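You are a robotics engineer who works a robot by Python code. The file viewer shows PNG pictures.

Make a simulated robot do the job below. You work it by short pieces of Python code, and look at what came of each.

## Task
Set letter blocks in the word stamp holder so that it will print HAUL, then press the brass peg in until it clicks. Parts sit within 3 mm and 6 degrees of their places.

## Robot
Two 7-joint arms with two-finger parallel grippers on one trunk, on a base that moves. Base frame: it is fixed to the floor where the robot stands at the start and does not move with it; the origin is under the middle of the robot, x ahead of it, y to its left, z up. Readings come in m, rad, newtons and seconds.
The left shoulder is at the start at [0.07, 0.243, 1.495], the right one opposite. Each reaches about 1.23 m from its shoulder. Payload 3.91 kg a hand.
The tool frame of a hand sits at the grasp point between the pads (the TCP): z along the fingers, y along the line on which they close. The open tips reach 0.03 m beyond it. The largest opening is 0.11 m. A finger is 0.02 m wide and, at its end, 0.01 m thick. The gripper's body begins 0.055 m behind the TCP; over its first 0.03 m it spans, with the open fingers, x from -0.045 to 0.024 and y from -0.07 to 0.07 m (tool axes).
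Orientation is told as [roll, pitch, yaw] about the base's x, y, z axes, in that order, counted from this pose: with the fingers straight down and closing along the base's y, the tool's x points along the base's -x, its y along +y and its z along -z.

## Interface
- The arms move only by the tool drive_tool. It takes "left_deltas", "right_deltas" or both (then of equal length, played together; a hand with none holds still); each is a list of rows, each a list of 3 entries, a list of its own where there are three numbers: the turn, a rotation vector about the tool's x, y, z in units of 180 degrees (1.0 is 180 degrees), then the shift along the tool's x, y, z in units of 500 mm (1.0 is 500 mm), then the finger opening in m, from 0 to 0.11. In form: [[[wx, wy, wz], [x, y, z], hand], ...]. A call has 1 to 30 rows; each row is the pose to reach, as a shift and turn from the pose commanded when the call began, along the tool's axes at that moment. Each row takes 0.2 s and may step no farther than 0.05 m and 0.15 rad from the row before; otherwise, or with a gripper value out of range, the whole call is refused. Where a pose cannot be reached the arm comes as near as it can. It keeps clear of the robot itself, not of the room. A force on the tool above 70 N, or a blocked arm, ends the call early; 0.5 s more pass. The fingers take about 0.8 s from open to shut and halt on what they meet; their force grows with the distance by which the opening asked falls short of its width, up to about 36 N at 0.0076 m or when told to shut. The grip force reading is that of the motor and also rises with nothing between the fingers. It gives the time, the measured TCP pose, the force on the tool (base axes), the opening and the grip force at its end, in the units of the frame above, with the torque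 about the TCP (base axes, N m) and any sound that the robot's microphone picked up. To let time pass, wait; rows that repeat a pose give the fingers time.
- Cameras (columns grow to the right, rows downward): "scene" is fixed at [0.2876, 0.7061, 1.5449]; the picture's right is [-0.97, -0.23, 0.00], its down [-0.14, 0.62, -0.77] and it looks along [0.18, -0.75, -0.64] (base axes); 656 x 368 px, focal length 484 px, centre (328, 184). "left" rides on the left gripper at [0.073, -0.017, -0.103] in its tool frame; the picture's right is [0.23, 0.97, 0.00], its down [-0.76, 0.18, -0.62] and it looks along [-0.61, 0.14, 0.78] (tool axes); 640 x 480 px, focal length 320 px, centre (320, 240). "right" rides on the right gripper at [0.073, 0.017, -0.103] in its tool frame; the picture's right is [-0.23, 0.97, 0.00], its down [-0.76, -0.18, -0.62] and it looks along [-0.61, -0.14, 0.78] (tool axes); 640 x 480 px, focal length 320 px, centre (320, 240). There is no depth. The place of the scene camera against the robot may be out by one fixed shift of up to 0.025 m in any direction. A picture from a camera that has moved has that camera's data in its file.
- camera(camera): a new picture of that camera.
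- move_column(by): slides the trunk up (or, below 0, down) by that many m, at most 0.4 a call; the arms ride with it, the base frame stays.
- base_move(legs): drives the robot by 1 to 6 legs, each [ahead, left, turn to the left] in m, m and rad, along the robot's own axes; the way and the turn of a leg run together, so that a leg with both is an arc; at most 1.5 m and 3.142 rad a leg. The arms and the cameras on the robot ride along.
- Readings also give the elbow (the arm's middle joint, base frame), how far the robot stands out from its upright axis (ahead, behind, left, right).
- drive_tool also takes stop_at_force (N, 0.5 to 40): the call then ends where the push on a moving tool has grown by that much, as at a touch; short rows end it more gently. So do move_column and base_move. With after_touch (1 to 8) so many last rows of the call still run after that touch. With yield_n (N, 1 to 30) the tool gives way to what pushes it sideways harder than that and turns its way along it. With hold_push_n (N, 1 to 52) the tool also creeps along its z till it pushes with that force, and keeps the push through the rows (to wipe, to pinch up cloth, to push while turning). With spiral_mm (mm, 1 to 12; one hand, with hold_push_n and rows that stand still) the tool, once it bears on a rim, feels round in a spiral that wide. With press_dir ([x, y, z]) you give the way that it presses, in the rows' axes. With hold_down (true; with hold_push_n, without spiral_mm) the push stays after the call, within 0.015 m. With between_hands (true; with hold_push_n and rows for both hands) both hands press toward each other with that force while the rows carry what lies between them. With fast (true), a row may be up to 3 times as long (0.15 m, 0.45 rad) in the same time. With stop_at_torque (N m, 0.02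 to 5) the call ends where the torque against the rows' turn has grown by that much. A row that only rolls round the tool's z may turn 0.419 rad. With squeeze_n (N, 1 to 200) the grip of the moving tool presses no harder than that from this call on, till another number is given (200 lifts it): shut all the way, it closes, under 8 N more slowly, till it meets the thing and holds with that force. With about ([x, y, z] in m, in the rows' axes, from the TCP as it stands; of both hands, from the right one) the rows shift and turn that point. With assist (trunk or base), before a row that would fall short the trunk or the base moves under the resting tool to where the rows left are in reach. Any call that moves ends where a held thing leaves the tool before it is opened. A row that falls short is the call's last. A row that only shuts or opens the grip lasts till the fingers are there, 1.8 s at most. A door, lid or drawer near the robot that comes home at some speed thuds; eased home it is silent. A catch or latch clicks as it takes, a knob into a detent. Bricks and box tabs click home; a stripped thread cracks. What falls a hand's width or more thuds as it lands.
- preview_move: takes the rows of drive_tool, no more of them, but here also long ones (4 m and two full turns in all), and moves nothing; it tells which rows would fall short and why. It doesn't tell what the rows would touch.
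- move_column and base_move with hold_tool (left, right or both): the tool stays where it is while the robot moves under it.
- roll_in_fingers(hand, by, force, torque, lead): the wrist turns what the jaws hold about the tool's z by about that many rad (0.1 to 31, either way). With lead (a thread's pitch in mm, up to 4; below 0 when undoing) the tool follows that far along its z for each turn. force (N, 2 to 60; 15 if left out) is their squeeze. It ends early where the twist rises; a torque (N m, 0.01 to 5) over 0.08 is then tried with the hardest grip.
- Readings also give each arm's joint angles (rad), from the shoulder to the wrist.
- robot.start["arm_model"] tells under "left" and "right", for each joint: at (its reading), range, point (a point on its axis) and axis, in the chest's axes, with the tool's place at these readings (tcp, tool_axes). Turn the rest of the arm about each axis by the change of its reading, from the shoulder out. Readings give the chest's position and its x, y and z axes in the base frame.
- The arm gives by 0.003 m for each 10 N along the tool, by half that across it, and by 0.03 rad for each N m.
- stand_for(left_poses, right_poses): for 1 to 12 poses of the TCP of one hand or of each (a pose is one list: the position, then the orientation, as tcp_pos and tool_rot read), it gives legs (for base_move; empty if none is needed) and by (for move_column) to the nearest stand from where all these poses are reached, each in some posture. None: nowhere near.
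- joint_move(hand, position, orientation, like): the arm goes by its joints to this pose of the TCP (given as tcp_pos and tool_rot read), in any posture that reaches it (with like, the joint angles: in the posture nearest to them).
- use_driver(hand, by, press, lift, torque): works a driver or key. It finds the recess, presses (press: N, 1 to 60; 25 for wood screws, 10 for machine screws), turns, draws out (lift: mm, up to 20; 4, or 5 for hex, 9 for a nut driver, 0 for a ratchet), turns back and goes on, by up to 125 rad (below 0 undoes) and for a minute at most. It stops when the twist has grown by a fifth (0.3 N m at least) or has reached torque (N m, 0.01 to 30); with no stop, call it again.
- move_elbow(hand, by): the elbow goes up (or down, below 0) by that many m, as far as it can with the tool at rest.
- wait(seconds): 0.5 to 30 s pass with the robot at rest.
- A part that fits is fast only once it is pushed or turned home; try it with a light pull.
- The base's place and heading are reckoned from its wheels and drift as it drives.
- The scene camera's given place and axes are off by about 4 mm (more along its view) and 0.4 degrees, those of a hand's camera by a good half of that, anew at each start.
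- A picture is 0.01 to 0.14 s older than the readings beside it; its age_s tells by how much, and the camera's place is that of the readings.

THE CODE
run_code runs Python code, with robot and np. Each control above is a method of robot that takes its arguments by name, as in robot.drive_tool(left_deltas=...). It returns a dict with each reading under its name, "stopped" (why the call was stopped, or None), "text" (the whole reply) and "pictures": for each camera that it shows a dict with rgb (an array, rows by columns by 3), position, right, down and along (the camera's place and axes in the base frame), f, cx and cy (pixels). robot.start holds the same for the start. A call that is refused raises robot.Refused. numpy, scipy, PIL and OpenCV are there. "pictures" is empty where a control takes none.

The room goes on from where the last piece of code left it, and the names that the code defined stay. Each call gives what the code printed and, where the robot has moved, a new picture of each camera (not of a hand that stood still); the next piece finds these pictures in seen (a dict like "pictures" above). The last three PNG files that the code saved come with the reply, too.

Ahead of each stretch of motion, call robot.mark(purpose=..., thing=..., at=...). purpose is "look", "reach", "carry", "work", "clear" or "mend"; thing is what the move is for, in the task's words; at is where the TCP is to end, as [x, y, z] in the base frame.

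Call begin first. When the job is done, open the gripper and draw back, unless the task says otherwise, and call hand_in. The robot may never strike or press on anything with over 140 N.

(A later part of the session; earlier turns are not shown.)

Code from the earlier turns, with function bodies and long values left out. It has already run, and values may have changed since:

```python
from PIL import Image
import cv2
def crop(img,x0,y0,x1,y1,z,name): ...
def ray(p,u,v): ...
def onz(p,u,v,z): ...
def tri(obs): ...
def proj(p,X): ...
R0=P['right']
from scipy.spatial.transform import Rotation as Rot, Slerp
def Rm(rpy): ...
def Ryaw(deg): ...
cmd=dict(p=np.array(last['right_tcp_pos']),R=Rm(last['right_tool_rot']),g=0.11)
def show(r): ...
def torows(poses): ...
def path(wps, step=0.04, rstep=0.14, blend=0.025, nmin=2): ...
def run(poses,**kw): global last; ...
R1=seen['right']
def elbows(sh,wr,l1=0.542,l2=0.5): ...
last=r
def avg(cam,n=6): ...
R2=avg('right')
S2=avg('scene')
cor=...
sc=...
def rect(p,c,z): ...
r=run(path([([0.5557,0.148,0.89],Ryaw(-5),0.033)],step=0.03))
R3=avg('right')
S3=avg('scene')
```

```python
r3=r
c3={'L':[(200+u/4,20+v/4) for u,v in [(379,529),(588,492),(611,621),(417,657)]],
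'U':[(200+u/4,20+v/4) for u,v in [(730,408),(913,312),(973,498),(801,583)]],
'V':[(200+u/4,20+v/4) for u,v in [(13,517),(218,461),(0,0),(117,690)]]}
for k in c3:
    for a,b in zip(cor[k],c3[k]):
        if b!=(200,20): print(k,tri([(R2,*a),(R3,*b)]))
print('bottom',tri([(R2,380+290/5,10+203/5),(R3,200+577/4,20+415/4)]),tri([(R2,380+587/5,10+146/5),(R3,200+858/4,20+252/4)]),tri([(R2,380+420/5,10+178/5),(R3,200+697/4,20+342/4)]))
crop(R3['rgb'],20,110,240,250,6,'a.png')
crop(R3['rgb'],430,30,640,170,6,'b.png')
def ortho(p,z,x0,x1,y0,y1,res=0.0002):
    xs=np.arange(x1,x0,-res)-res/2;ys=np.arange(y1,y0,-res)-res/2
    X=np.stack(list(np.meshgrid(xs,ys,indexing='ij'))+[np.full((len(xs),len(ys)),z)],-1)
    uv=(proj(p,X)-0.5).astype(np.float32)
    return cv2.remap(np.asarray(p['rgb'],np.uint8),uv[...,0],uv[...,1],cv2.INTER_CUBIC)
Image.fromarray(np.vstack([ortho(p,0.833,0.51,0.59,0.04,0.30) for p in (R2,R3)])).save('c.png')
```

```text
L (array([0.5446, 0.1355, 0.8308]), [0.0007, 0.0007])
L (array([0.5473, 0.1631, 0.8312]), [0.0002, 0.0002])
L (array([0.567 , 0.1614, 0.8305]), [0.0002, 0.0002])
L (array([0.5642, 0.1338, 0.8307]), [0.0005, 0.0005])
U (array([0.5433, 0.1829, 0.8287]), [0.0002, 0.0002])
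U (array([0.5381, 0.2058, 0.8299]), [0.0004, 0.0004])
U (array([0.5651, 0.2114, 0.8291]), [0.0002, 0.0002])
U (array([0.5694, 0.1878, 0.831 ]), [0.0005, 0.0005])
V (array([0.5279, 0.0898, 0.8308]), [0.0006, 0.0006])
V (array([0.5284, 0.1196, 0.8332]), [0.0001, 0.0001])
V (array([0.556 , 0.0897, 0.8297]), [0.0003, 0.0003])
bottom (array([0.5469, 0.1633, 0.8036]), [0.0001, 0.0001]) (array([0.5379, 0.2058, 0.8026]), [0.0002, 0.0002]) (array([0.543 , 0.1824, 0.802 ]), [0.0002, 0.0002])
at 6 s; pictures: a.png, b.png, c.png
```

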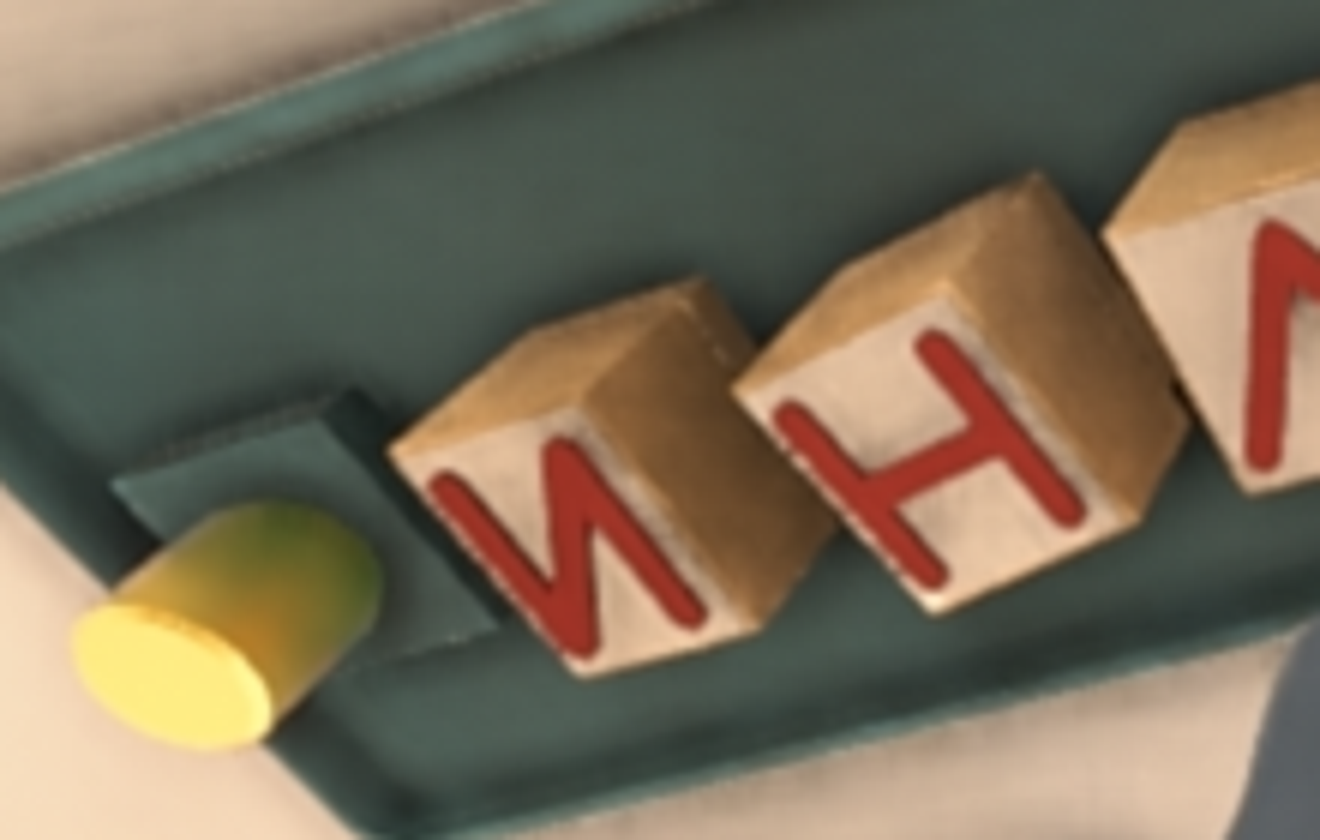

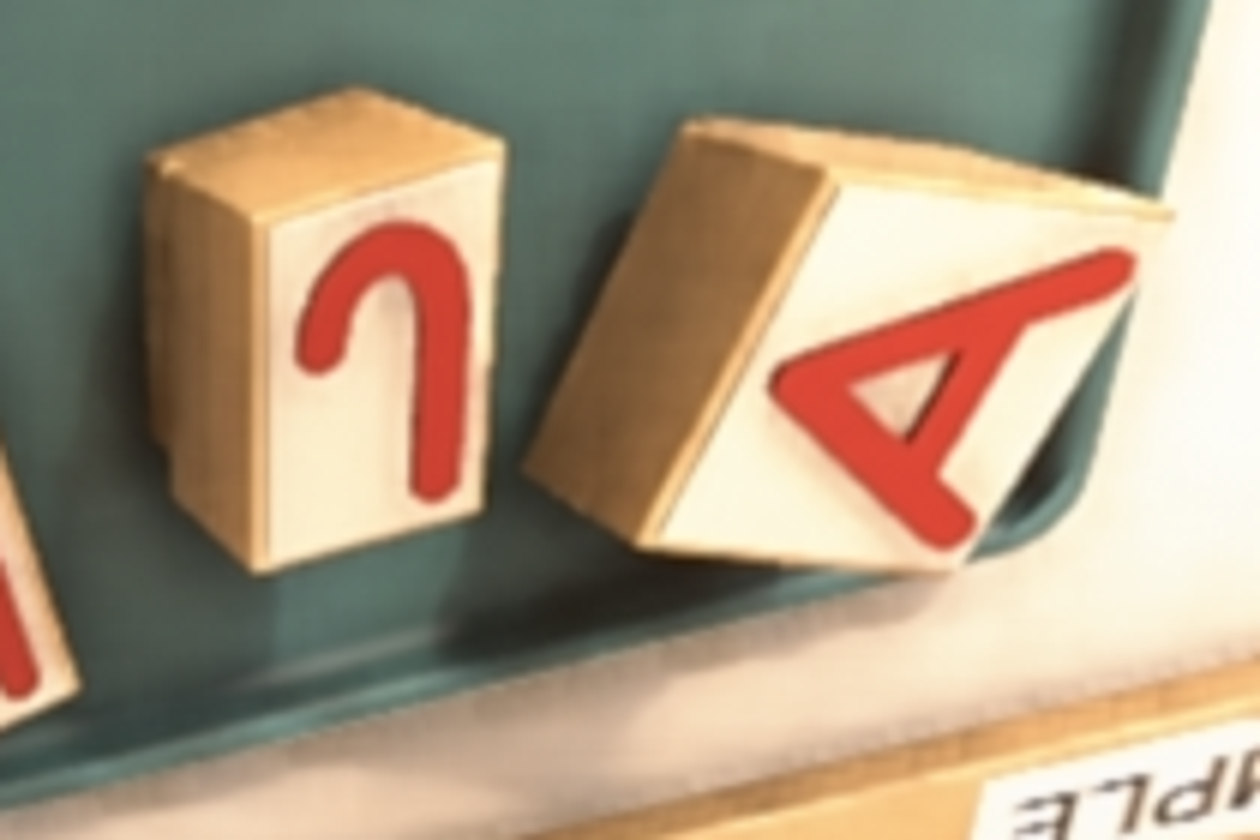

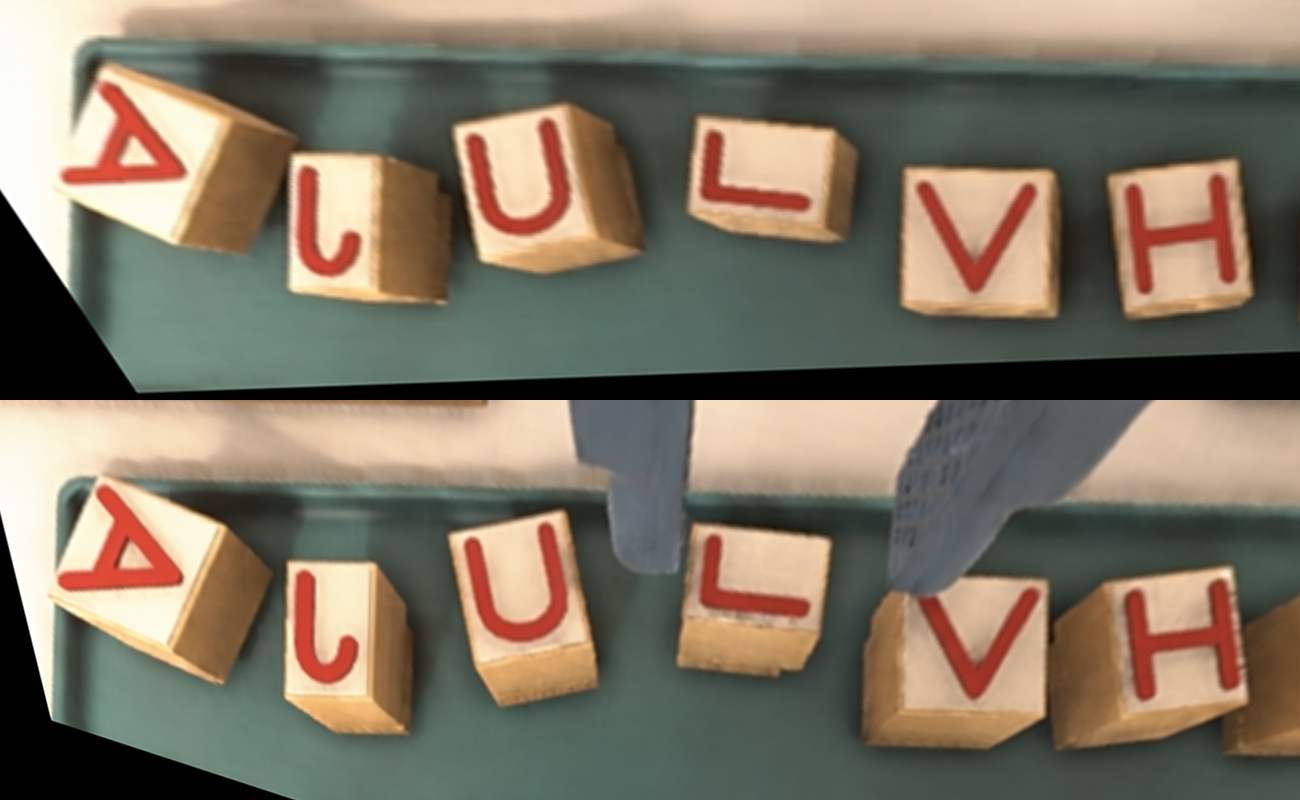

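```python
def tcam(p,r):
    R=Rm(r['right_tool_rot']);t=np.array(r['right_tcp_pos'])
    q=dict(p);q['position']=R.T@(np.array(p['position'])-t)
    for k in ('right','down','along'): q[k]=R.T@np.array(p[k])
    return q
T3=tcam(R3,r3);T0=tcam(R0,robot.start)
print({a:b for a,b in T3.items() if a!='rgb'},{a:b for a,b in T0.items() if a!='rgb'})
def zoom(p,x0,y0,x1,y1,z,lines=[],pts=[],gamma=1):
    im=np.array(Image.fromarray(np.asarray(p['rgb'],np.uint8)[y0:y1,x0:x1]).resize(((x1-x0)*z,(y1-y0)*z),Image.BICUBIC))
    if gamma!=1: im=(255*(im/255.)**gamma).astype(np.uint8)
    for L in lines:
        uv=(proj(p,np.array(L))-[x0,y0])*z
        cv2.polylines(im,[np.round(uv).astype(np.int32)],False,(0,255,0),1)
    for X in pts:
        uv=(proj(p,np.array(X))-[x0,y0])*z;cv2.circle(im,tuple(np.round(uv).astype(int).tolist()),3,(255,0,255),-1)
    return im
def fing(g): return [[[0.01,s*g/2,-0.02],[0.01,s*g/2,0.03],[-0.01,s*g/2,0.03],[-0.01,s*g/2,-0.02]] for s in (1,-1)]+[[[0.01,s*g/2,0.03],[0.01,s*(g/2+0.01),0.03],[0.01,s*(g/2+0.01),0.01]] for s in (1,-1)]
Image.fromarray(zoom(T3,210,140,430,290,6,fing(0.0336),gamma=0.7)).save('a.png')
Image.fromarray(np.hstack([zoom(T0,125,170,235,290,6,fing(0.11),gamma=0.7),zoom(T0,430,120,540,240,6,fing(0.11),gamma=0.7)])).save('b.png')
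```

```text
{'position': array([ 0.0743,  0.0152, -0.1037]), 'right': array([-0.2279,  0.9737,  0.0004]), 'down': array([-0.7626, -0.1783, -0.6218]), 'along': array([-0.6054, -0.142 ,  0.7831]), 'f': 320.4, 'cx': 320.0, 'cy': 240.0, 'age_s': 0.119} {'position': array([ 0.0744,  0.0153, -0.1024]), 'right': array([-0.2275,  0.9737, -0.0005]), 'down': array([-0.7616, -0.1783, -0.6231]), 'along': array([-0.6068, -0.1414,  0.7822]), 'f': 320.4, 'cx': 320.0, 'cy': 240.0, 'age_s': 0.101}
at 6 s; pictures: a.png, b.png
```

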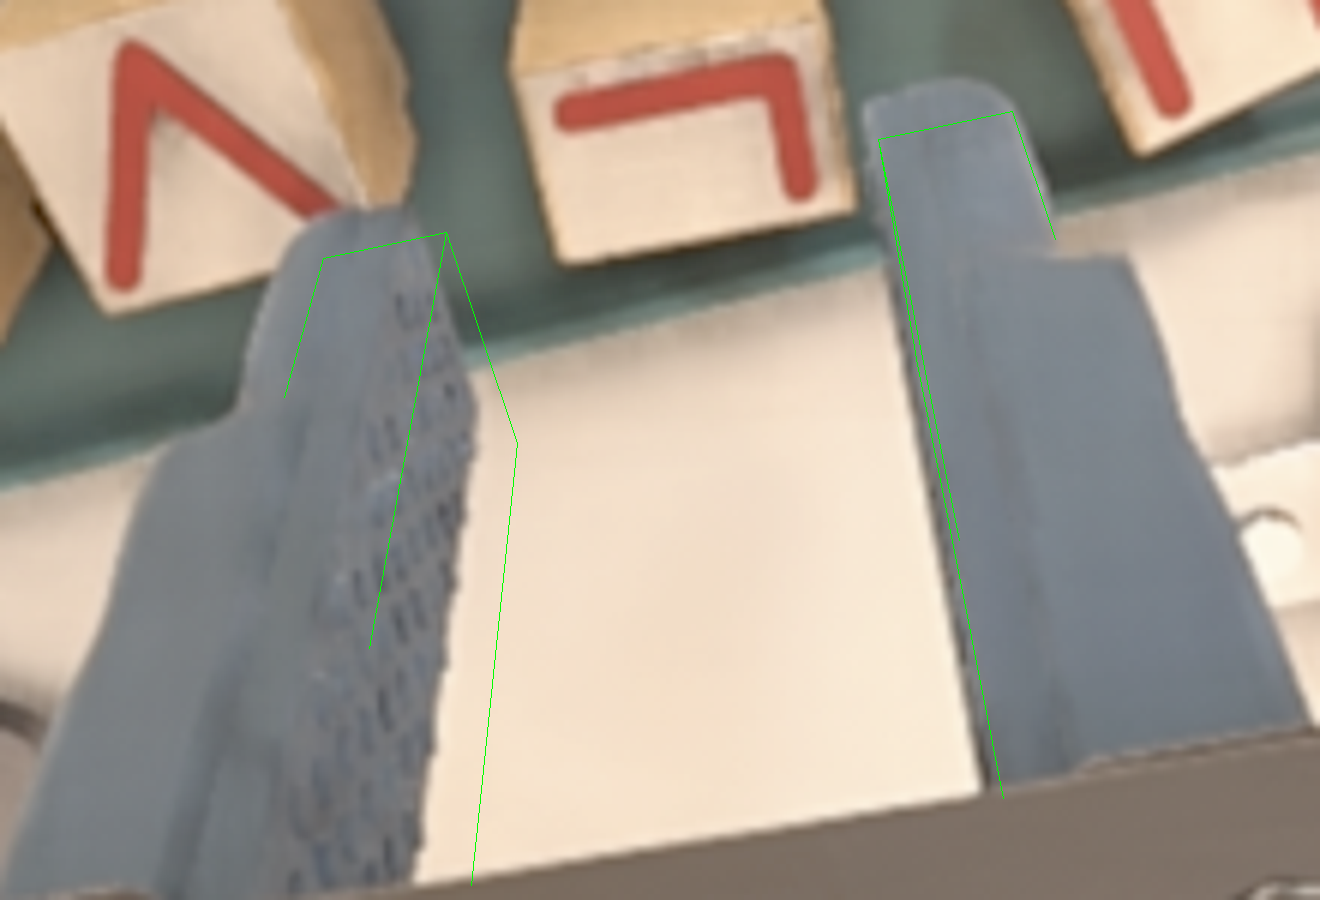

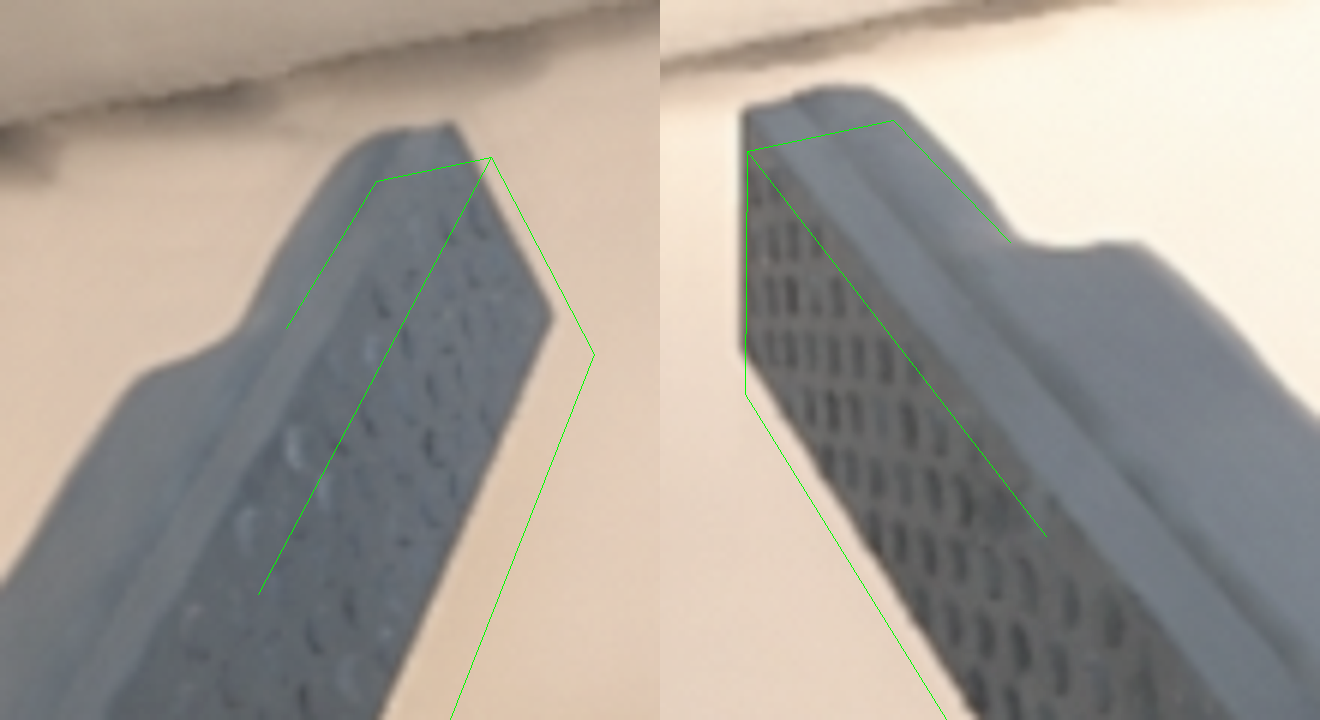

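```python
from scipy.optimize import least_squares
q=robot.camera(camera='right');print(q.keys());print(q['text'])
```

```text
dict_keys(['stopped', 'text', 'taken', 'pictures'])
taken
at 6 s; pictures: none, as the robot has not moved
```

```python
print(seen['right']['position'],R3['position'],q['pictures']['right']['position'])
def Cm(p):
    M=np.stack([p['right'],p['down'],p['along']],1);U_,_,V_=np.linalg.svd(M);return U_@V_
T1=tcam(R1,dict(right_tcp_pos=[0.683,-0.1637,0.9826],right_tool_rot=[-0.001,0,0.27]))
T2=tcam(R2,dict(right_tcp_pos=[0.5867,0.0755,0.9805],right_tool_rot=[0,0.001,0.264]))
for T in (T0,T1,T2,T3): print(T['position'],T['right'],T['along'])
```

```text
[0.4814 0.1708 0.9934] [0.4814 0.1708 0.9934] [0.4814 0.1708 0.9934]
[ 0.0744  0.0153 -0.1024] [-0.2275  0.9737 -0.0005] [-0.6068 -0.1414  0.7822]
[ 0.075   0.0169 -0.1017] [-0.2271  0.9739 -0.0005] [-0.6074 -0.1413  0.7816]
[ 0.074   0.0166 -0.1023] [-0.2263  0.9741 -0.0012] [-0.608  -0.1403  0.7814]
[ 0.0743  0.0152 -0.1037] [-0.2279  0.9737  0.0004] [-0.6054 -0.142   0.7831]
at 6 s; pictures: none, as the robot has not moved
```

```python
Cn=Rot.from_matrix([Cm(T) for T in (T0,T1,T2,T3)]).mean().as_matrix();pn=np.array([0.0737,0.0165,-0.1027])
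def mount(x):
    C=Rot.from_rotvec(x[3:6]).as_matrix()@Cn
    return dict(position=pn+x[:3],right=C[:,0],down=C[:,1],along=C[:,2],f=320.4,cx=320.,cy=240.)
fp=[((1,-0.055),(200.8,190.2)),((-1,-0.055),(217.3,222.7)),((1,0.055),(443.3,137.8)),((-1,0.055),(443.3,178)),((1,-0.0165),(278.7,173.5)),((-1,-0.0165),(290,208)),((1,0.0165),(353.8,156.7))]
fl=[(-0.055,(188.7,290)),(0.055,(482.5,240)),(-0.0165,(278.8,287.5)),(0.0165,(373.7,271.7))]
def fres(x):
    m=mount(x);hw,dz,dg=0.01+x[6],0.03+x[7],x[8];e=[]
    for (sx,y),uv in fp: e+=list((proj(m,[sx*hw,y+np.sign(y)*dg,dz])-uv)/0.5)
    for y,uv in fl:
        a=proj(m,[-hw,y+np.sign(y)*dg,0.03]);b=proj(m,[-hw,y+np.sign(y)*dg,-0.02]);d=(b-a)/np.linalg.norm(b-a);w=np.array(uv)-a;e.append((d[0]*w[1]-d[1]*w[0])/0.5)
    return e+list(x[:3]/0.0025)+list(x[3:6]/0.0045)+list(x[6:9]/0.0005)
o=least_squares(fres,np.zeros(9),x_scale=0.001);print(o.x,np.round(o.fun,1));M=mount(o.x);print(M)
def wcam(p,pos,R):
    q=dict(M);q['rgb']=p['rgb'];q['position']=np.array(pos)+R@M['position']
    for k in ('right','down','along'): q[k]=R@M[k]
    return q
W2=wcam(R2,[0.5867,0.0755,0.9805],Rm([0,0.001,0.264]));W3=wcam(R3,r3['right_tcp_pos'],Rm(r3['right_tool_rot']))
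for k in c3:
    for a,b in zip(cor[k],c3[k]):
        if b!=(200,20): print(k,tri([(W2,*a),(W3,*b)]))
print('bottom',tri([(W2,380+290/5,10+203/5),(W3,200+577/4,20+415/4)]),tri([(W2,380+587/5,10+146/5),(W3,200+858/4,20+252/4)]),tri([(W2,380+420/5,10+178/5),(W3,200+697/4,20+342/4)]))
for z in (0.829,0.831,0.833): print(rect(W3,c3['L'],z)[1:],rect(W2,cor['L'],z)[1:])
```

```text
[-0.003   0.0005 -0.0002  0.0042  0.0001  0.0006 -0.0004  0.      0.0008] [-0.5 -0.1  0.8 -0.4  0.3 -0.1 -0.2 -0.3 -0.8 -0.2  0.6  0.3 -1.   1.
 -0.7 -0.4  0.9  0.9 -1.2  0.2 -0.1  0.9  0.   0.1 -0.7  0.   1.6]
{'position': array([ 0.0707,  0.017 , -0.1029]), 'right': array([-0.2278,  0.9737,  0.0036]), 'down': array([-0.7615, -0.1758, -0.6238]), 'along': array([-0.6068, -0.1449,  0.7816]), 'f': 320.4, 'cx': 320.0, 'cy': 240.0}
L (array([0.5483, 0.1361, 0.8298]), [0.0002, 0.0002])
L (array([0.551 , 0.1637, 0.8303]), [0.0006, 0.0006])
L (array([0.5708, 0.1621, 0.8296]), [0.0002, 0.0002])
L (array([0.568 , 0.1343, 0.8297]), [0.0001, 0.0001])
U (array([0.5469, 0.1836, 0.8279]), [0.0006, 0.0006])
U (array([0.5417, 0.2064, 0.8293]), [0.0008, 0.0008])
U (array([0.5687, 0.212 , 0.8283]), [0.0001, 0.0001])
U (array([0.5732, 0.1884, 0.8301]), [0.0002, 0.0002])
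V (array([0.5316, 0.0901, 0.8297]), [0.0, 0.0])
V (array([0.532 , 0.1201, 0.8321]), [0.0003, 0.0003])
V (array([0.5599, 0.09  , 0.8286]), [0.0002, 0.0002])
bottom (array([0.5506, 0.1638, 0.8025]), [0.0005, 0.0005]) (array([0.5416, 0.2063, 0.8018]), [0.0002, 0.0002]) (array([0.5467, 0.183 , 0.801 ]), [0.0002, 0.0002])
(array([0.56 , 0.149, 0.829]), array([0.0283, 0.0192, 0.0281, 0.0199]), array([ 82.5619,  -5.3845, -96.1057, 175.0187])) (array([0.5596, 0.1492, 0.829 ]), array([0.0275, 0.0201, 0.0277, 0.0196]), array([ 85.6323,  -4.7752, -95.2939, 174.4996]))
(array([0.5591, 0.1493, 0.831 ]), array([0.0279, 0.019 , 0.0278, 0.0196]), array([ 82.5619,  -5.3845, -96.1057, 175.0187])) (array([0.5592, 0.1486, 0.831 ]), array([0.0272, 0.0199, 0.0275, 0.0195]), array([ 85.6323,  -4.7752, -95.2939, 174.4996]))
(array([0.5582, 0.1496, 0.833 ]), array([0.0276, 0.0188, 0.0274, 0.0194]), array([ 82.5619,  -5.3845, -96.1057, 175.0187])) (array([0.5589, 0.148 , 0.833 ]), array([0.027 , 0.0198, 0.0273, 0.0193]), array([ 85.6323,  -4.7752, -95.2939, 174.4996]))
at 6 s; pictures: none, as the robot has not moved
```

```python
def sync(r): cmd.update(p=np.array(r['right_tcp_pos']),R=Rm(r['right_tool_rot']))
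def view(r=None,n=6):
    r=r or last
    return wcam(avg('right',n),r['right_tcp_pos'],Rm(r['right_tool_rot']))
sync(r3)
robot.mark(purpose='reach',thing='letter block L',at=[0.5595,0.1493,0.850])
r=run(path([([0.5595,0.1493,0.872],Ryaw(-5.2),0.033),([0.5595,0.1493,0.850],Ryaw(-5.2),0.033)],step=0.01),stop_at_force=5)
if not r['stopped']:
    W4=view()
    r=run([(cmd['p'],cmd['R'],0.0)],squeeze_n=20)
    W5=view()
    Image.fromarray(np.hstack([zoom(W,240,100,400,260,4) for W in (W4,W5)])).save('a.png')
```

```text
t 7.9 pos [0.5597, 0.1507, 0.8523] rot [ 0.11  0.06 -4.98] F [0.1, -0.9, -1.1] T [-0.01, 0.01, 0.01] open 0.0336 grip 0.0 stop None
  > right joints allow a turn about the tool's z of: [1.047, -4.189]
  > stops so far: 1
t 8.9 pos [0.5594, 0.1504, 0.852] rot [ 0.17  0.29 -5.39] F [0.5, -0.5, 0.0] T [-0.01, 0.0, -0.03] open 0.0273 grip 20.8 stop None
  > right joints allow a turn about the tool's z of: [1.047, -4.189]
  > stops so far: 1
at 9 s; pictures: scene, right, a.png
```

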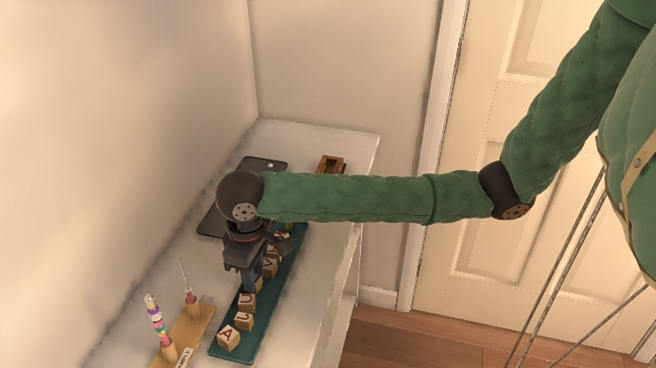

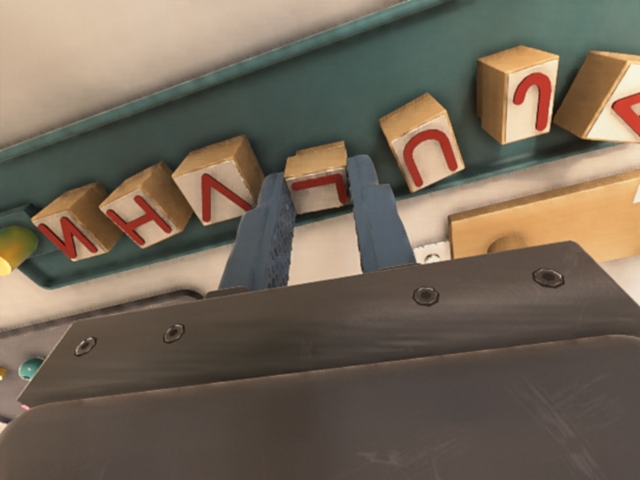

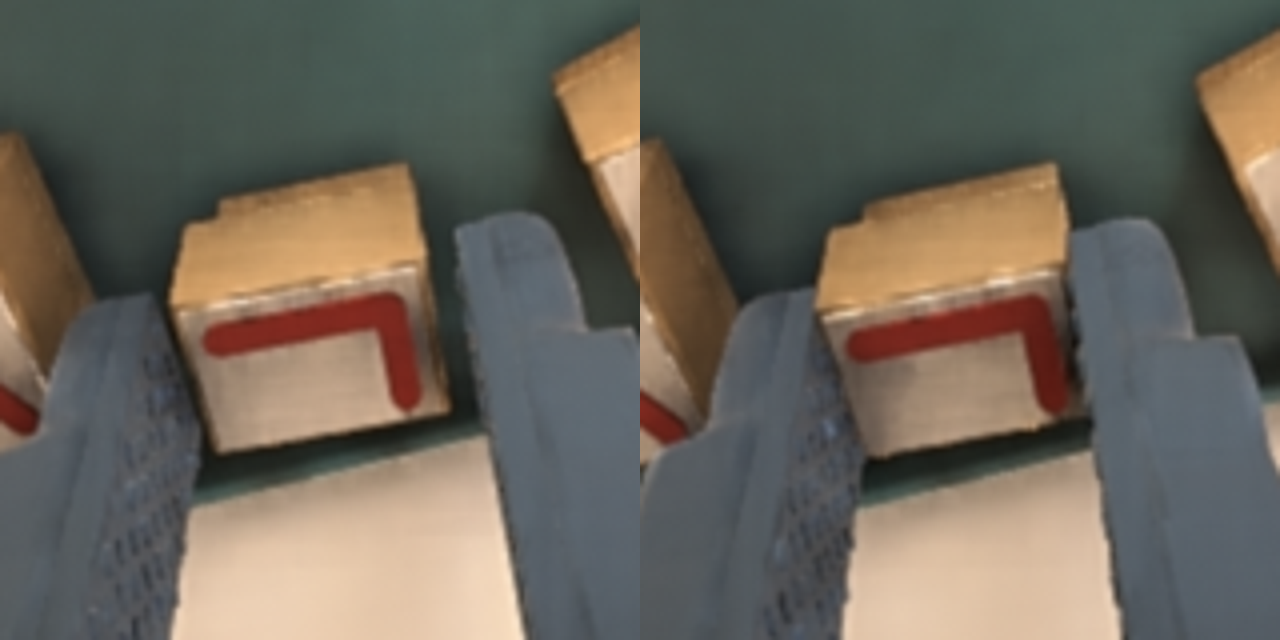

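```python
r5=r
kn=[np.array(v) for v in [[0.5483,0.1361,0.83],[0.551,0.1637,0.83],[0.5708,0.1621,0.83],[0.568,0.1343,0.83],[0.5469,0.1836,0.83],[0.5417,0.2064,0.83],[0.5687,0.212,0.83],[0.5732,0.1884,0.83]]]
px=sc['L']+sc['U']
kn+=[onz(W2,59,207,0.810),onz(W2,108,210,0.810),onz(W2,153,212,0.810)];px=px+[(246.3,174),(239.8,185.3),(232.7,197)]
def scam(x,p=S2):
    q=dict(p);q['position']=S2['position']+x[:3];R=Rot.from_rotvec(x[3:]).as_matrix()
    for k in ('right','down','along'): q[k]=R@S2[k]
    return q
os_=least_squares(lambda x:np.r_[((proj(scam(x),np.array(kn))-np.array(px))/0.6).ravel(),x[:3]/0.015,x[3:]/0.007],np.zeros(6));print(os_.x,np.round(os_.fun,1))
SC=scam(os_.x)
for z in (0.82,0.825):
    print(z,[onz(SC,285+u/10,140+v/10,z)[:2] for u,v in [(378,150),(587,180),(455,522),(226,487),(418,183),(523,195),(415,478),(300,462)]])
ps=path([([0.559,0.148,0.885],Ryaw(-5.2),0),([0.552,0.11,0.915],Ryaw(5),0),([0.505,-0.13,0.915],Ryaw(84),0),([0.50,-0.155,0.905],Ryaw(90),0)],step=0.035)
print(len(ps),robot.preview_move(right_deltas=torows(ps))['text'])
```

```text
[-0.0013  0.0077  0.0158 -0.0066 -0.0024 -0.008 ] [-0.4  0.9 -1.5 -0.5 -0.2 -1.5  1.4 -0.6 -1.2  0.5 -0.3  0.1  0.6  1.2
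  1.3  0.   1.3 -0.5 -0.4  0.1 -0.4 -0.  -0.1  0.5  1.1 -0.9 -0.3 -1.1]
0.82 [array([ 0.527 , -0.2928]), array([ 0.4709, -0.2916]), array([ 0.4746, -0.1488]), array([ 0.5311, -0.1496]), array([ 0.5135, -0.2808]), array([ 0.4858, -0.2815]), array([ 0.4875, -0.1628]), array([ 0.516 , -0.1627])]
0.825 [array([ 0.5254, -0.286 ]), array([ 0.4696, -0.2849]), array([ 0.4733, -0.143 ]), array([ 0.5295, -0.1438]), array([ 0.512, -0.274]), array([ 0.4844, -0.2748]), array([ 0.4862, -0.1569]), array([ 0.5145, -0.1568])]
15 every row is in reach
at 9 s; pictures: scene
```

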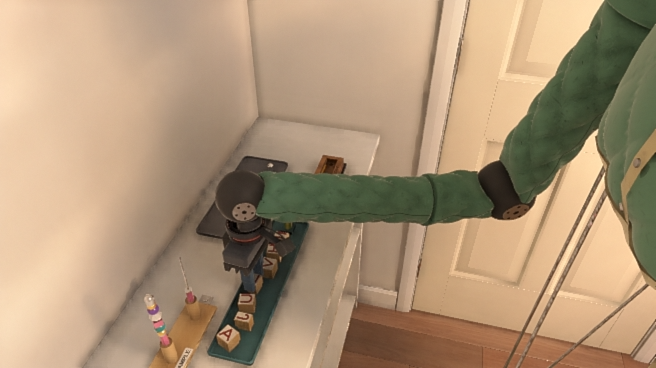

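```python
robot.mark(purpose='carry',thing='letter block L',at=[0.50,-0.17,0.86])
ps=path([([0.559,0.148,0.887],Ryaw(-5.2),0),([0.552,0.115,0.917],Ryaw(3),0),([0.506,-0.12,0.917],Ryaw(83),0),([0.50,-0.152,0.903],Ryaw(90),0)],step=0.03)
r=run(ps);r6=r;print(r['right_elbow'],r['stands out'])
W6=view();S6=avg('scene')
Image.fromarray(zoom(W6,180,0,440,240,4,gamma=0.7)).save('a.png')
```

```text
t 12.6 pos [0.5003, -0.1489, 0.906] rot [ 0.17 -0.11 89.95] F [-0.9, -0.1, -1.1] T [-0.02, 0.01, -0.01] open 0.0273 grip 21.4 stop None
  > right joints allow a turn about the tool's z of: [4.363, -2.094]
  > the right forearm leant on something, up to 33 N
  > stops so far: 1
[0.0556, -0.3973, 1.1403] [0.778, 0.27, 0.798, 0.739]
at 13 s; pictures: scene, right, a.png
```

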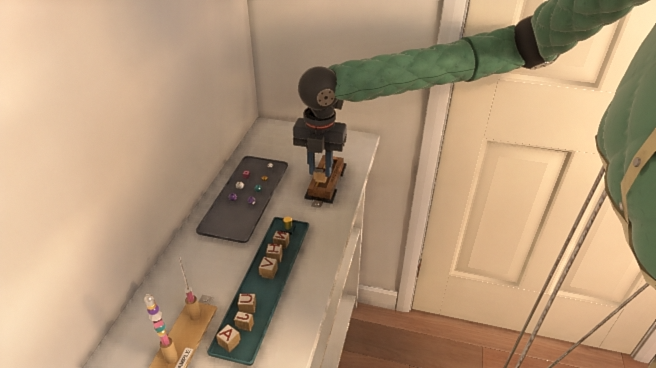

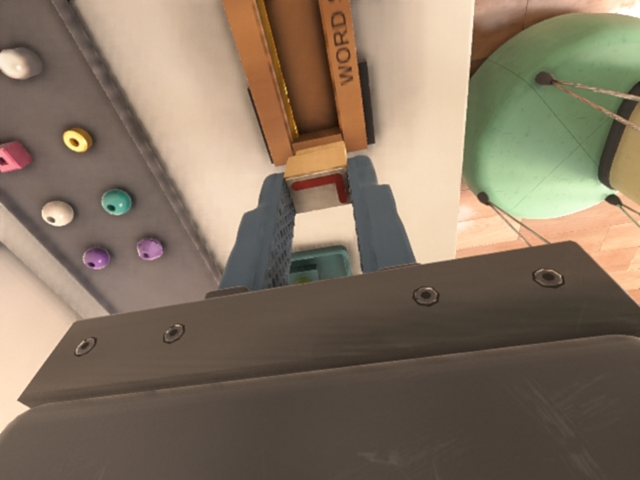

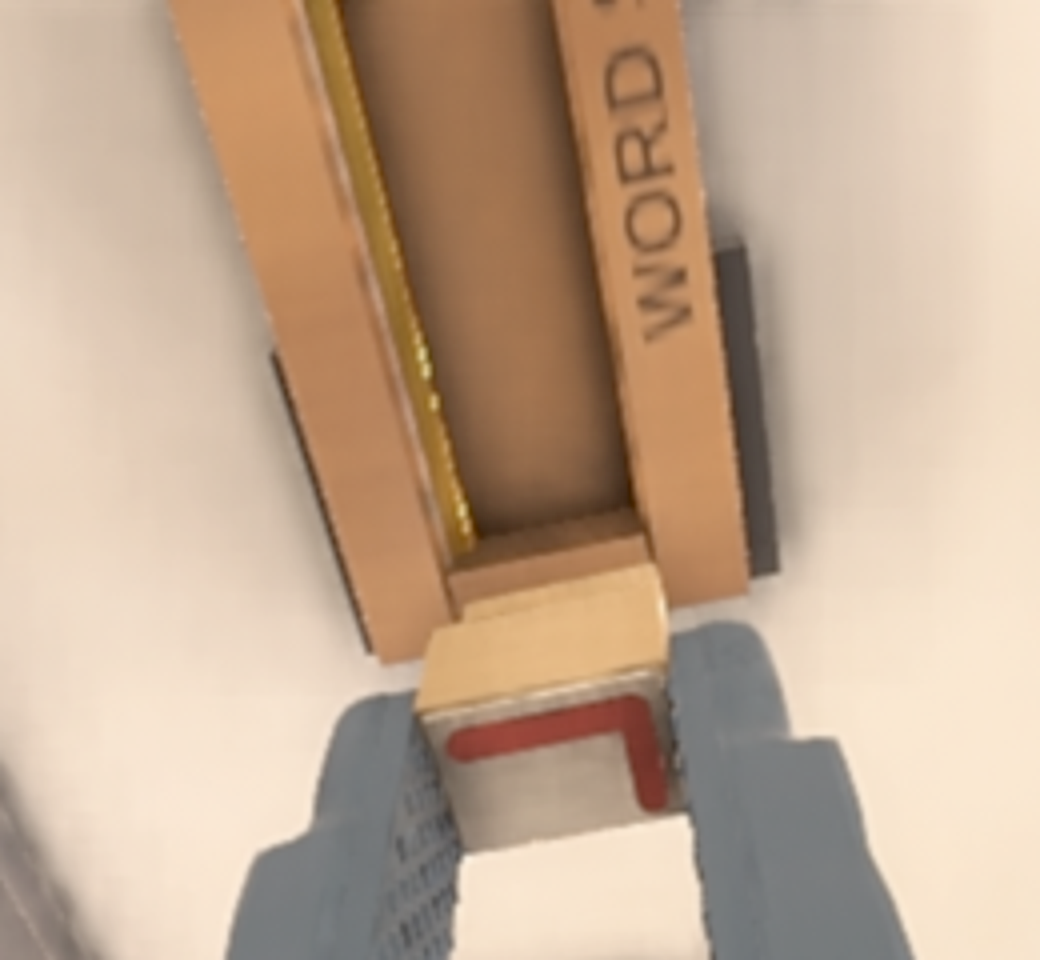

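```python
AM=robot.start['arm_model']['right']
q0=np.array(AM['at']);PT=np.array(AM['point']);AX=np.array(AM['axis']);AX/=np.linalg.norm(AX,axis=1)[:,None];RG=np.array(AM['range'])
def fk(q,r):
    R=np.eye(3);t=np.zeros(3);pts=[];axs=[]
    C=np.array(r['chest axes']).T;c=np.array(r['chest position'])
    for i in range(7):
        pts.append(C@(R@PT[i]+t)+c);axs.append(C@R@AX[i])
        Ri=Rot.from_rotvec(AX[i]*(q[i]-q0[i])).as_matrix()
        t=t+R@(PT[i]-Ri@PT[i]);R=R@Ri
    return C@(R@np.array(AM['tcp'])+t)+c,C@R@np.array(AM['tool_axes']).T,np.array(pts),np.array(axs)
def jac(q,r):
    p,R,pts,axs=fk(q,r);return p,R,np.vstack([np.cross(axs,p-pts).T,axs.T]),pts
def sim(q,poses,r,w=np.ones(7),k=0,rest=None):
    q=np.array(q,float);out=[]
    for p,R,g in poses:
        for it in range(8):
            pc,Rc,J,pts=jac(q,r);e=np.r_[p-pc,Rot.from_matrix(R@Rc.T).as_rotvec()]
            Ji=np.diag(w)@np.linalg.pinv(J@np.diag(w));q+=Ji@e*(0.5 if it<4 else 1)
            if k and it==0: q+=(np.eye(7)-Ji@J)@(rest-q)*k
        out.append((q.copy(),fk(q,r)[2][3]))
    return out
for x in (r3,r5,r6): print(x['right_joint angles'],x['right_elbow'],fk(x['right_joint angles'],x)[2][3],fk(x['right_joint angles'],x)[0],x['right_tcp_pos'],x['chest position'],x['robot x, y, heading'])
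print('min-norm',sim(r5['right_joint angles'],ps,r5)[-1])
print('mid',RG.mean(1))
for k in (0.02,0.05,0.1,0.3): print(k,sim(r5['right_joint angles'],ps,r5,k=k,rest=RG.mean(1))[-1])
def family(q,r,n=40,h=0.05):
    q=np.array(q,float);p,R,J,pts=jac(q,r);res=[]
    for sg in (1,-1):
        qq=q.copy();prev=None
        for i in range(n):
            pc,Rc,J,pts=jac(qq,r);nv=np.linalg.svd(J)[2][-1]
            nv=nv*sg*np.sign(nv[1]) if prev is None else nv*np.sign(nv@prev);prev=nv
            qq=qq+h*nv
            for it in range(3):
                pc,Rc,J,pts=jac(qq,r);qq+=np.linalg.pinv(J)@np.r_[p-pc,Rot.from_matrix(R@Rc.T).as_rotvec()]
            res.append((sg*(i+1),qq.copy(),pts[3]))
    return sorted(res,key=lambda a:a[0])
for i,qq,e in family(r6['right_joint angles'],r6,12,0.15): print(i,qq.round(2),e.round(3))
```

```text
[0.194, 0.159, -0.435, 1.761, 0.225, -1.859, 0.557] [0.1065, -0.0677, 0.9762] [ 0.1069 -0.0684  0.9763] [0.5477 0.1449 0.897 ] [0.5545, 0.1486, 0.8901] [-0.0863, 0.2496, 1.4952] [-0.0961, 0.2436, -0.005]
[0.187, 0.15, -0.435, 1.688, 0.222, -1.787, 0.55] [0.1012, -0.065, 0.9731] [ 0.1034 -0.0637  0.9747] [0.5526 0.147  0.8592] [0.5594, 0.1504, 0.852] [-0.0863, 0.2494, 1.4952] [-0.096, 0.2435, -0.005]
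[0.15, 0.862, -0.511, 1.887, 0.819, -1.539, -1.005] [0.0556, -0.3973, 1.1403] [ 0.0574 -0.3969  1.138 ] [ 0.4937 -0.1514  0.9105] [0.5003, -0.1489, 0.906] [-0.0847, 0.2489, 1.4943] [-0.096, 0.2437, -0.004]
min-norm (array([ 0.1658,  0.847 , -0.5229,  1.8571,  0.8088, -1.5386, -1.0177]), array([ 0.0621, -0.391 ,  1.1347]))
mid [0.9076 1.0821 0.     1.2741 0.     0.     0.    ]
0.02 (array([ 0.2082,  0.8906, -0.5978,  1.8571,  0.8442, -1.4979, -0.9801]), array([ 0.0726, -0.4054,  1.154 ]))
0.05 (array([ 0.2653,  0.937 , -0.6911,  1.8571,  0.8825, -1.4504, -0.9393]), array([ 0.0854, -0.4199,  1.1764]))
0.1 (array([ 0.3365,  0.9813, -0.7993,  1.8571,  0.9203, -1.3995, -0.8987]), array([ 0.0997, -0.4329,  1.2002]))
0.3 (array([ 0.4241,  1.0218, -0.9245,  1.8571,  0.9575, -1.3456, -0.8584]), array([ 0.1155, -0.4441,  1.2253]))
-12 [ 0.05 -0.01  0.31  1.89 -0.02 -1.93 -1.89] [ 0.037 -0.004  0.957]
-11 [ 0.03  0.06  0.25  1.89  0.06 -1.93 -1.8 ] [ 0.027 -0.04   0.957]
-10 [ 0.02  0.13  0.19  1.89  0.14 -1.92 -1.72] [ 0.018 -0.076  0.961]
-9 [ 0.01  0.21  0.13  1.89  0.22 -1.91 -1.63] [ 0.012 -0.113  0.967]
-8 [-0.    0.28  0.07  1.89  0.3  -1.89 -1.55] [ 0.008 -0.15   0.976]
-7 [-0.01  0.36  0.01  1.89  0.38 -1.86 -1.47] [ 0.006 -0.187  0.988]
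-6 [-0.    0.43 -0.05  1.89  0.45 -1.83 -1.39] [ 0.007 -0.223  1.003]
-5 [ 0.    0.51 -0.11  1.89  0.53 -1.79 -1.32] [ 0.01  -0.258  1.021]
-4 [ 0.02  0.58 -0.18  1.89  0.59 -1.75 -1.25] [ 0.015 -0.291  1.041]
-3 [ 0.04  0.66 -0.26  1.89  0.66 -1.7  -1.18] [ 0.023 -0.322  1.063]
-2 [ 0.07  0.73 -0.34  1.89  0.72 -1.65 -1.12] [ 0.033 -0.35   1.087]
-1 [ 0.1   0.8  -0.42  1.89  0.77 -1.59 -1.06] [ 0.045 -0.375  1.113]
1 [ 0.21  0.92 -0.61  1.89  0.86 -1.49 -0.96] [ 0.071 -0.415  1.163]
2 [ 0.27  0.97 -0.71  1.89  0.9  -1.44 -0.92] [ 0.085 -0.43   1.187]
3 [ 0.34  1.01 -0.81  1.89  0.93 -1.39 -0.88] [ 0.098 -0.441  1.21 ]
4 [ 0.42  1.04 -0.92  1.89  0.96 -1.34 -0.84] [ 0.112 -0.45   1.231]
5 [ 0.5   1.07 -1.03  1.89  0.99 -1.3  -0.82] [ 0.125 -0.457  1.25 ]
6 [ 0.58  1.09 -1.14  1.89  1.01 -1.26 -0.79] [ 0.137 -0.462  1.269]
7 [ 0.67  1.1  -1.25  1.89  1.04 -1.22 -0.76] [ 0.149 -0.466  1.286]
8 [ 0.75  1.12 -1.36  1.89  1.05 -1.18 -0.74] [ 0.161 -0.468  1.303]
9 [ 0.84  1.12 -1.47  1.89  1.07 -1.15 -0.72] [ 0.173 -0.47   1.319]
10 [ 0.93  1.12 -1.58  1.89  1.09 -1.11 -0.7 ] [ 0.185 -0.47   1.335]
11 [ 1.02  1.12 -1.69  1.89  1.11 -1.07 -0.67] [ 0.197 -0.47   1.351]
12 [ 1.11  1.11 -1.8   1.89  1.13 -1.03 -0.65] [ 0.209 -0.468  1.366]
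at 13 s; pictures: none, as the robot has not moved
```

```python
robot.mark(purpose='mend',thing='right elbow away from the door',at=r6['right_tcp_pos'])
r=robot.move_elbow(hand='right',by=-0.14);last=r;show(r);r7=r
print(r['right_elbow'],r['right_joint angles'],r['stands out'])
W7=view()
Image.fromarray(zoom(W7,200,0,400,220,5,gamma=0.7)).save('a.png')
```

```text
t 14.4 pos [0.4981, -0.1502, 0.9059] rot [ 0.23 -0.23 89.9 ] F [-0.4, 0.2, -0.2] T [0.01, 0.0, 0.02] open 0.0273 grip 21.0 stop None
  > the right forearm leant on something, up to 19 N
  > stops so far: 1
[0.0042, -0.1972, 0.9903] [-0.005, 0.38, -0.005, 1.885, 0.403, -1.85, -1.445] [0.777, 0.27, 0.798, 0.521]
at 14 s; pictures: scene, a.png
```

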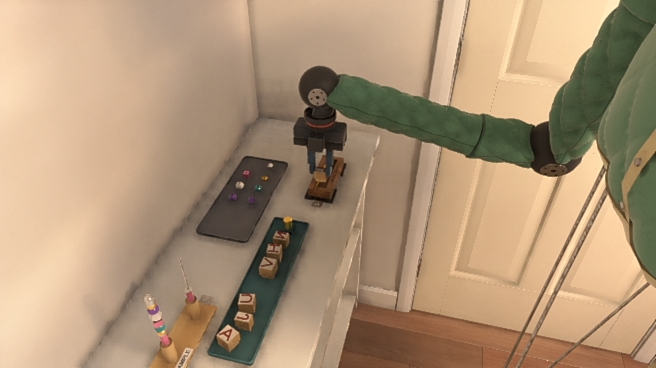

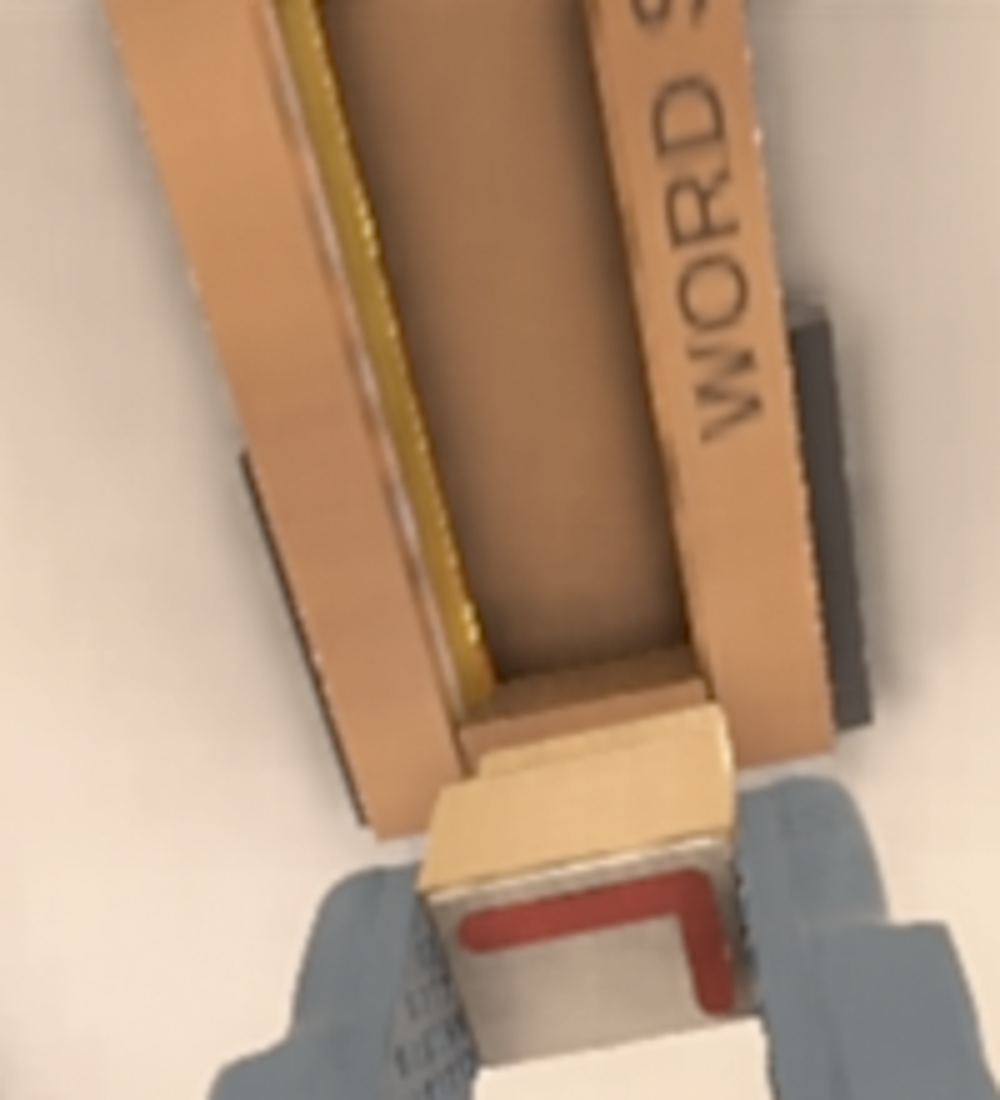

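```python
h=lambda u,v:(200+u/5,v/5)
s_=lambda u,v:(285+u/10,140+v/10)
for a,b in [((375,840),(226,487)),((835,749),(455,522)),((872,722),(476,617))]: print(tri([(W7,*h(*a)),(SC,*s_(*b))]))
print('beads',[tri([(W6,*a),(W2,*b)]) for a,b in [((77,140),(42,162)),((116,202),(90,165)),((57,213),(108,210)),((96,257),(153,212))]])
for z in (0.818,0.822,0.826):
    print(z,[onz(W7,*h(*a),z)[:2] for a in [(375,840),(835,749),(105,0),(745,0),(462,730),(703,680)]])
def orthog(p,z,x0,x1,y0,y1,res=0.0001,gamma=0.7,gs=0.005):
    im=ortho(p,z,x0,x1,y0,y1,res);im=(255*(im/255.)**gamma).astype(np.uint8).copy()
    for x in np.arange(np.ceil(x0/gs-1e-6)*gs,x1,gs):
        v=int(round((x1-x)/res));cv2.line(im,(0,v),(12,v),(0,0,255),1);cv2.putText(im,'%.0f'%(x*1000),(14,v+4),0,0.4,(0,0,255),1)
    for y in np.arange(np.ceil(y0/gs-1e-6)*gs,y1,gs):
        u=int(round((y1-y)/res));cv2.line(im,(u,0),(u,12),(0,0,255),1);cv2.putText(im,'%.0f'%(y*1000),(u-14,24),0,0.35,(0,0,255),1)
    return im
Image.fromarray(orthog(W7,0.822,0.46,0.54,-0.23,-0.13)).save('a.png')
TM=dict(M);TM['rgb']=W7['rgb']
Image.fromarray(zoom(TM,265,110,375,220,10,gamma=0.9)).save('b.png')
```

```text
(array([ 0.5286, -0.1411,  0.8272]), [0.0001, 0.0001])
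(array([ 0.4722, -0.1399,  0.8277]), [0.0004, 0.0004])
(array([ 0.4656, -0.1325,  0.8055]), [0.0002, 0.0002])
beads [(array([ 0.6512, -0.1793,  0.8094]), [0.0009, 0.0009]), (array([ 0.6518, -0.1343,  0.8125]), [0.0016, 0.0016]), (array([ 0.7002, -0.136 ,  0.8127]), [0.0011, 0.0011]), (array([ 0.7013, -0.0914,  0.8121]), [0.001, 0.001])]
0.818 [array([ 0.5309, -0.1371]), array([ 0.4713, -0.1356]), array([ 0.5285, -0.2258]), array([ 0.4692, -0.2118]), array([ 0.5158, -0.1487]), array([ 0.4856, -0.148 ])]
0.822 [array([ 0.5298, -0.1388]), array([ 0.4715, -0.1374]), array([ 0.5275, -0.2257]), array([ 0.4694, -0.212 ]), array([ 0.515 , -0.1502]), array([ 0.4855, -0.1495])]
0.826 [array([ 0.5288, -0.1406]), array([ 0.4717, -0.1392]), array([ 0.5265, -0.2256]), array([ 0.4697, -0.2122]), array([ 0.5143, -0.1517]), array([ 0.4854, -0.1511])]
at 14 s; pictures: a.png, b.png
```

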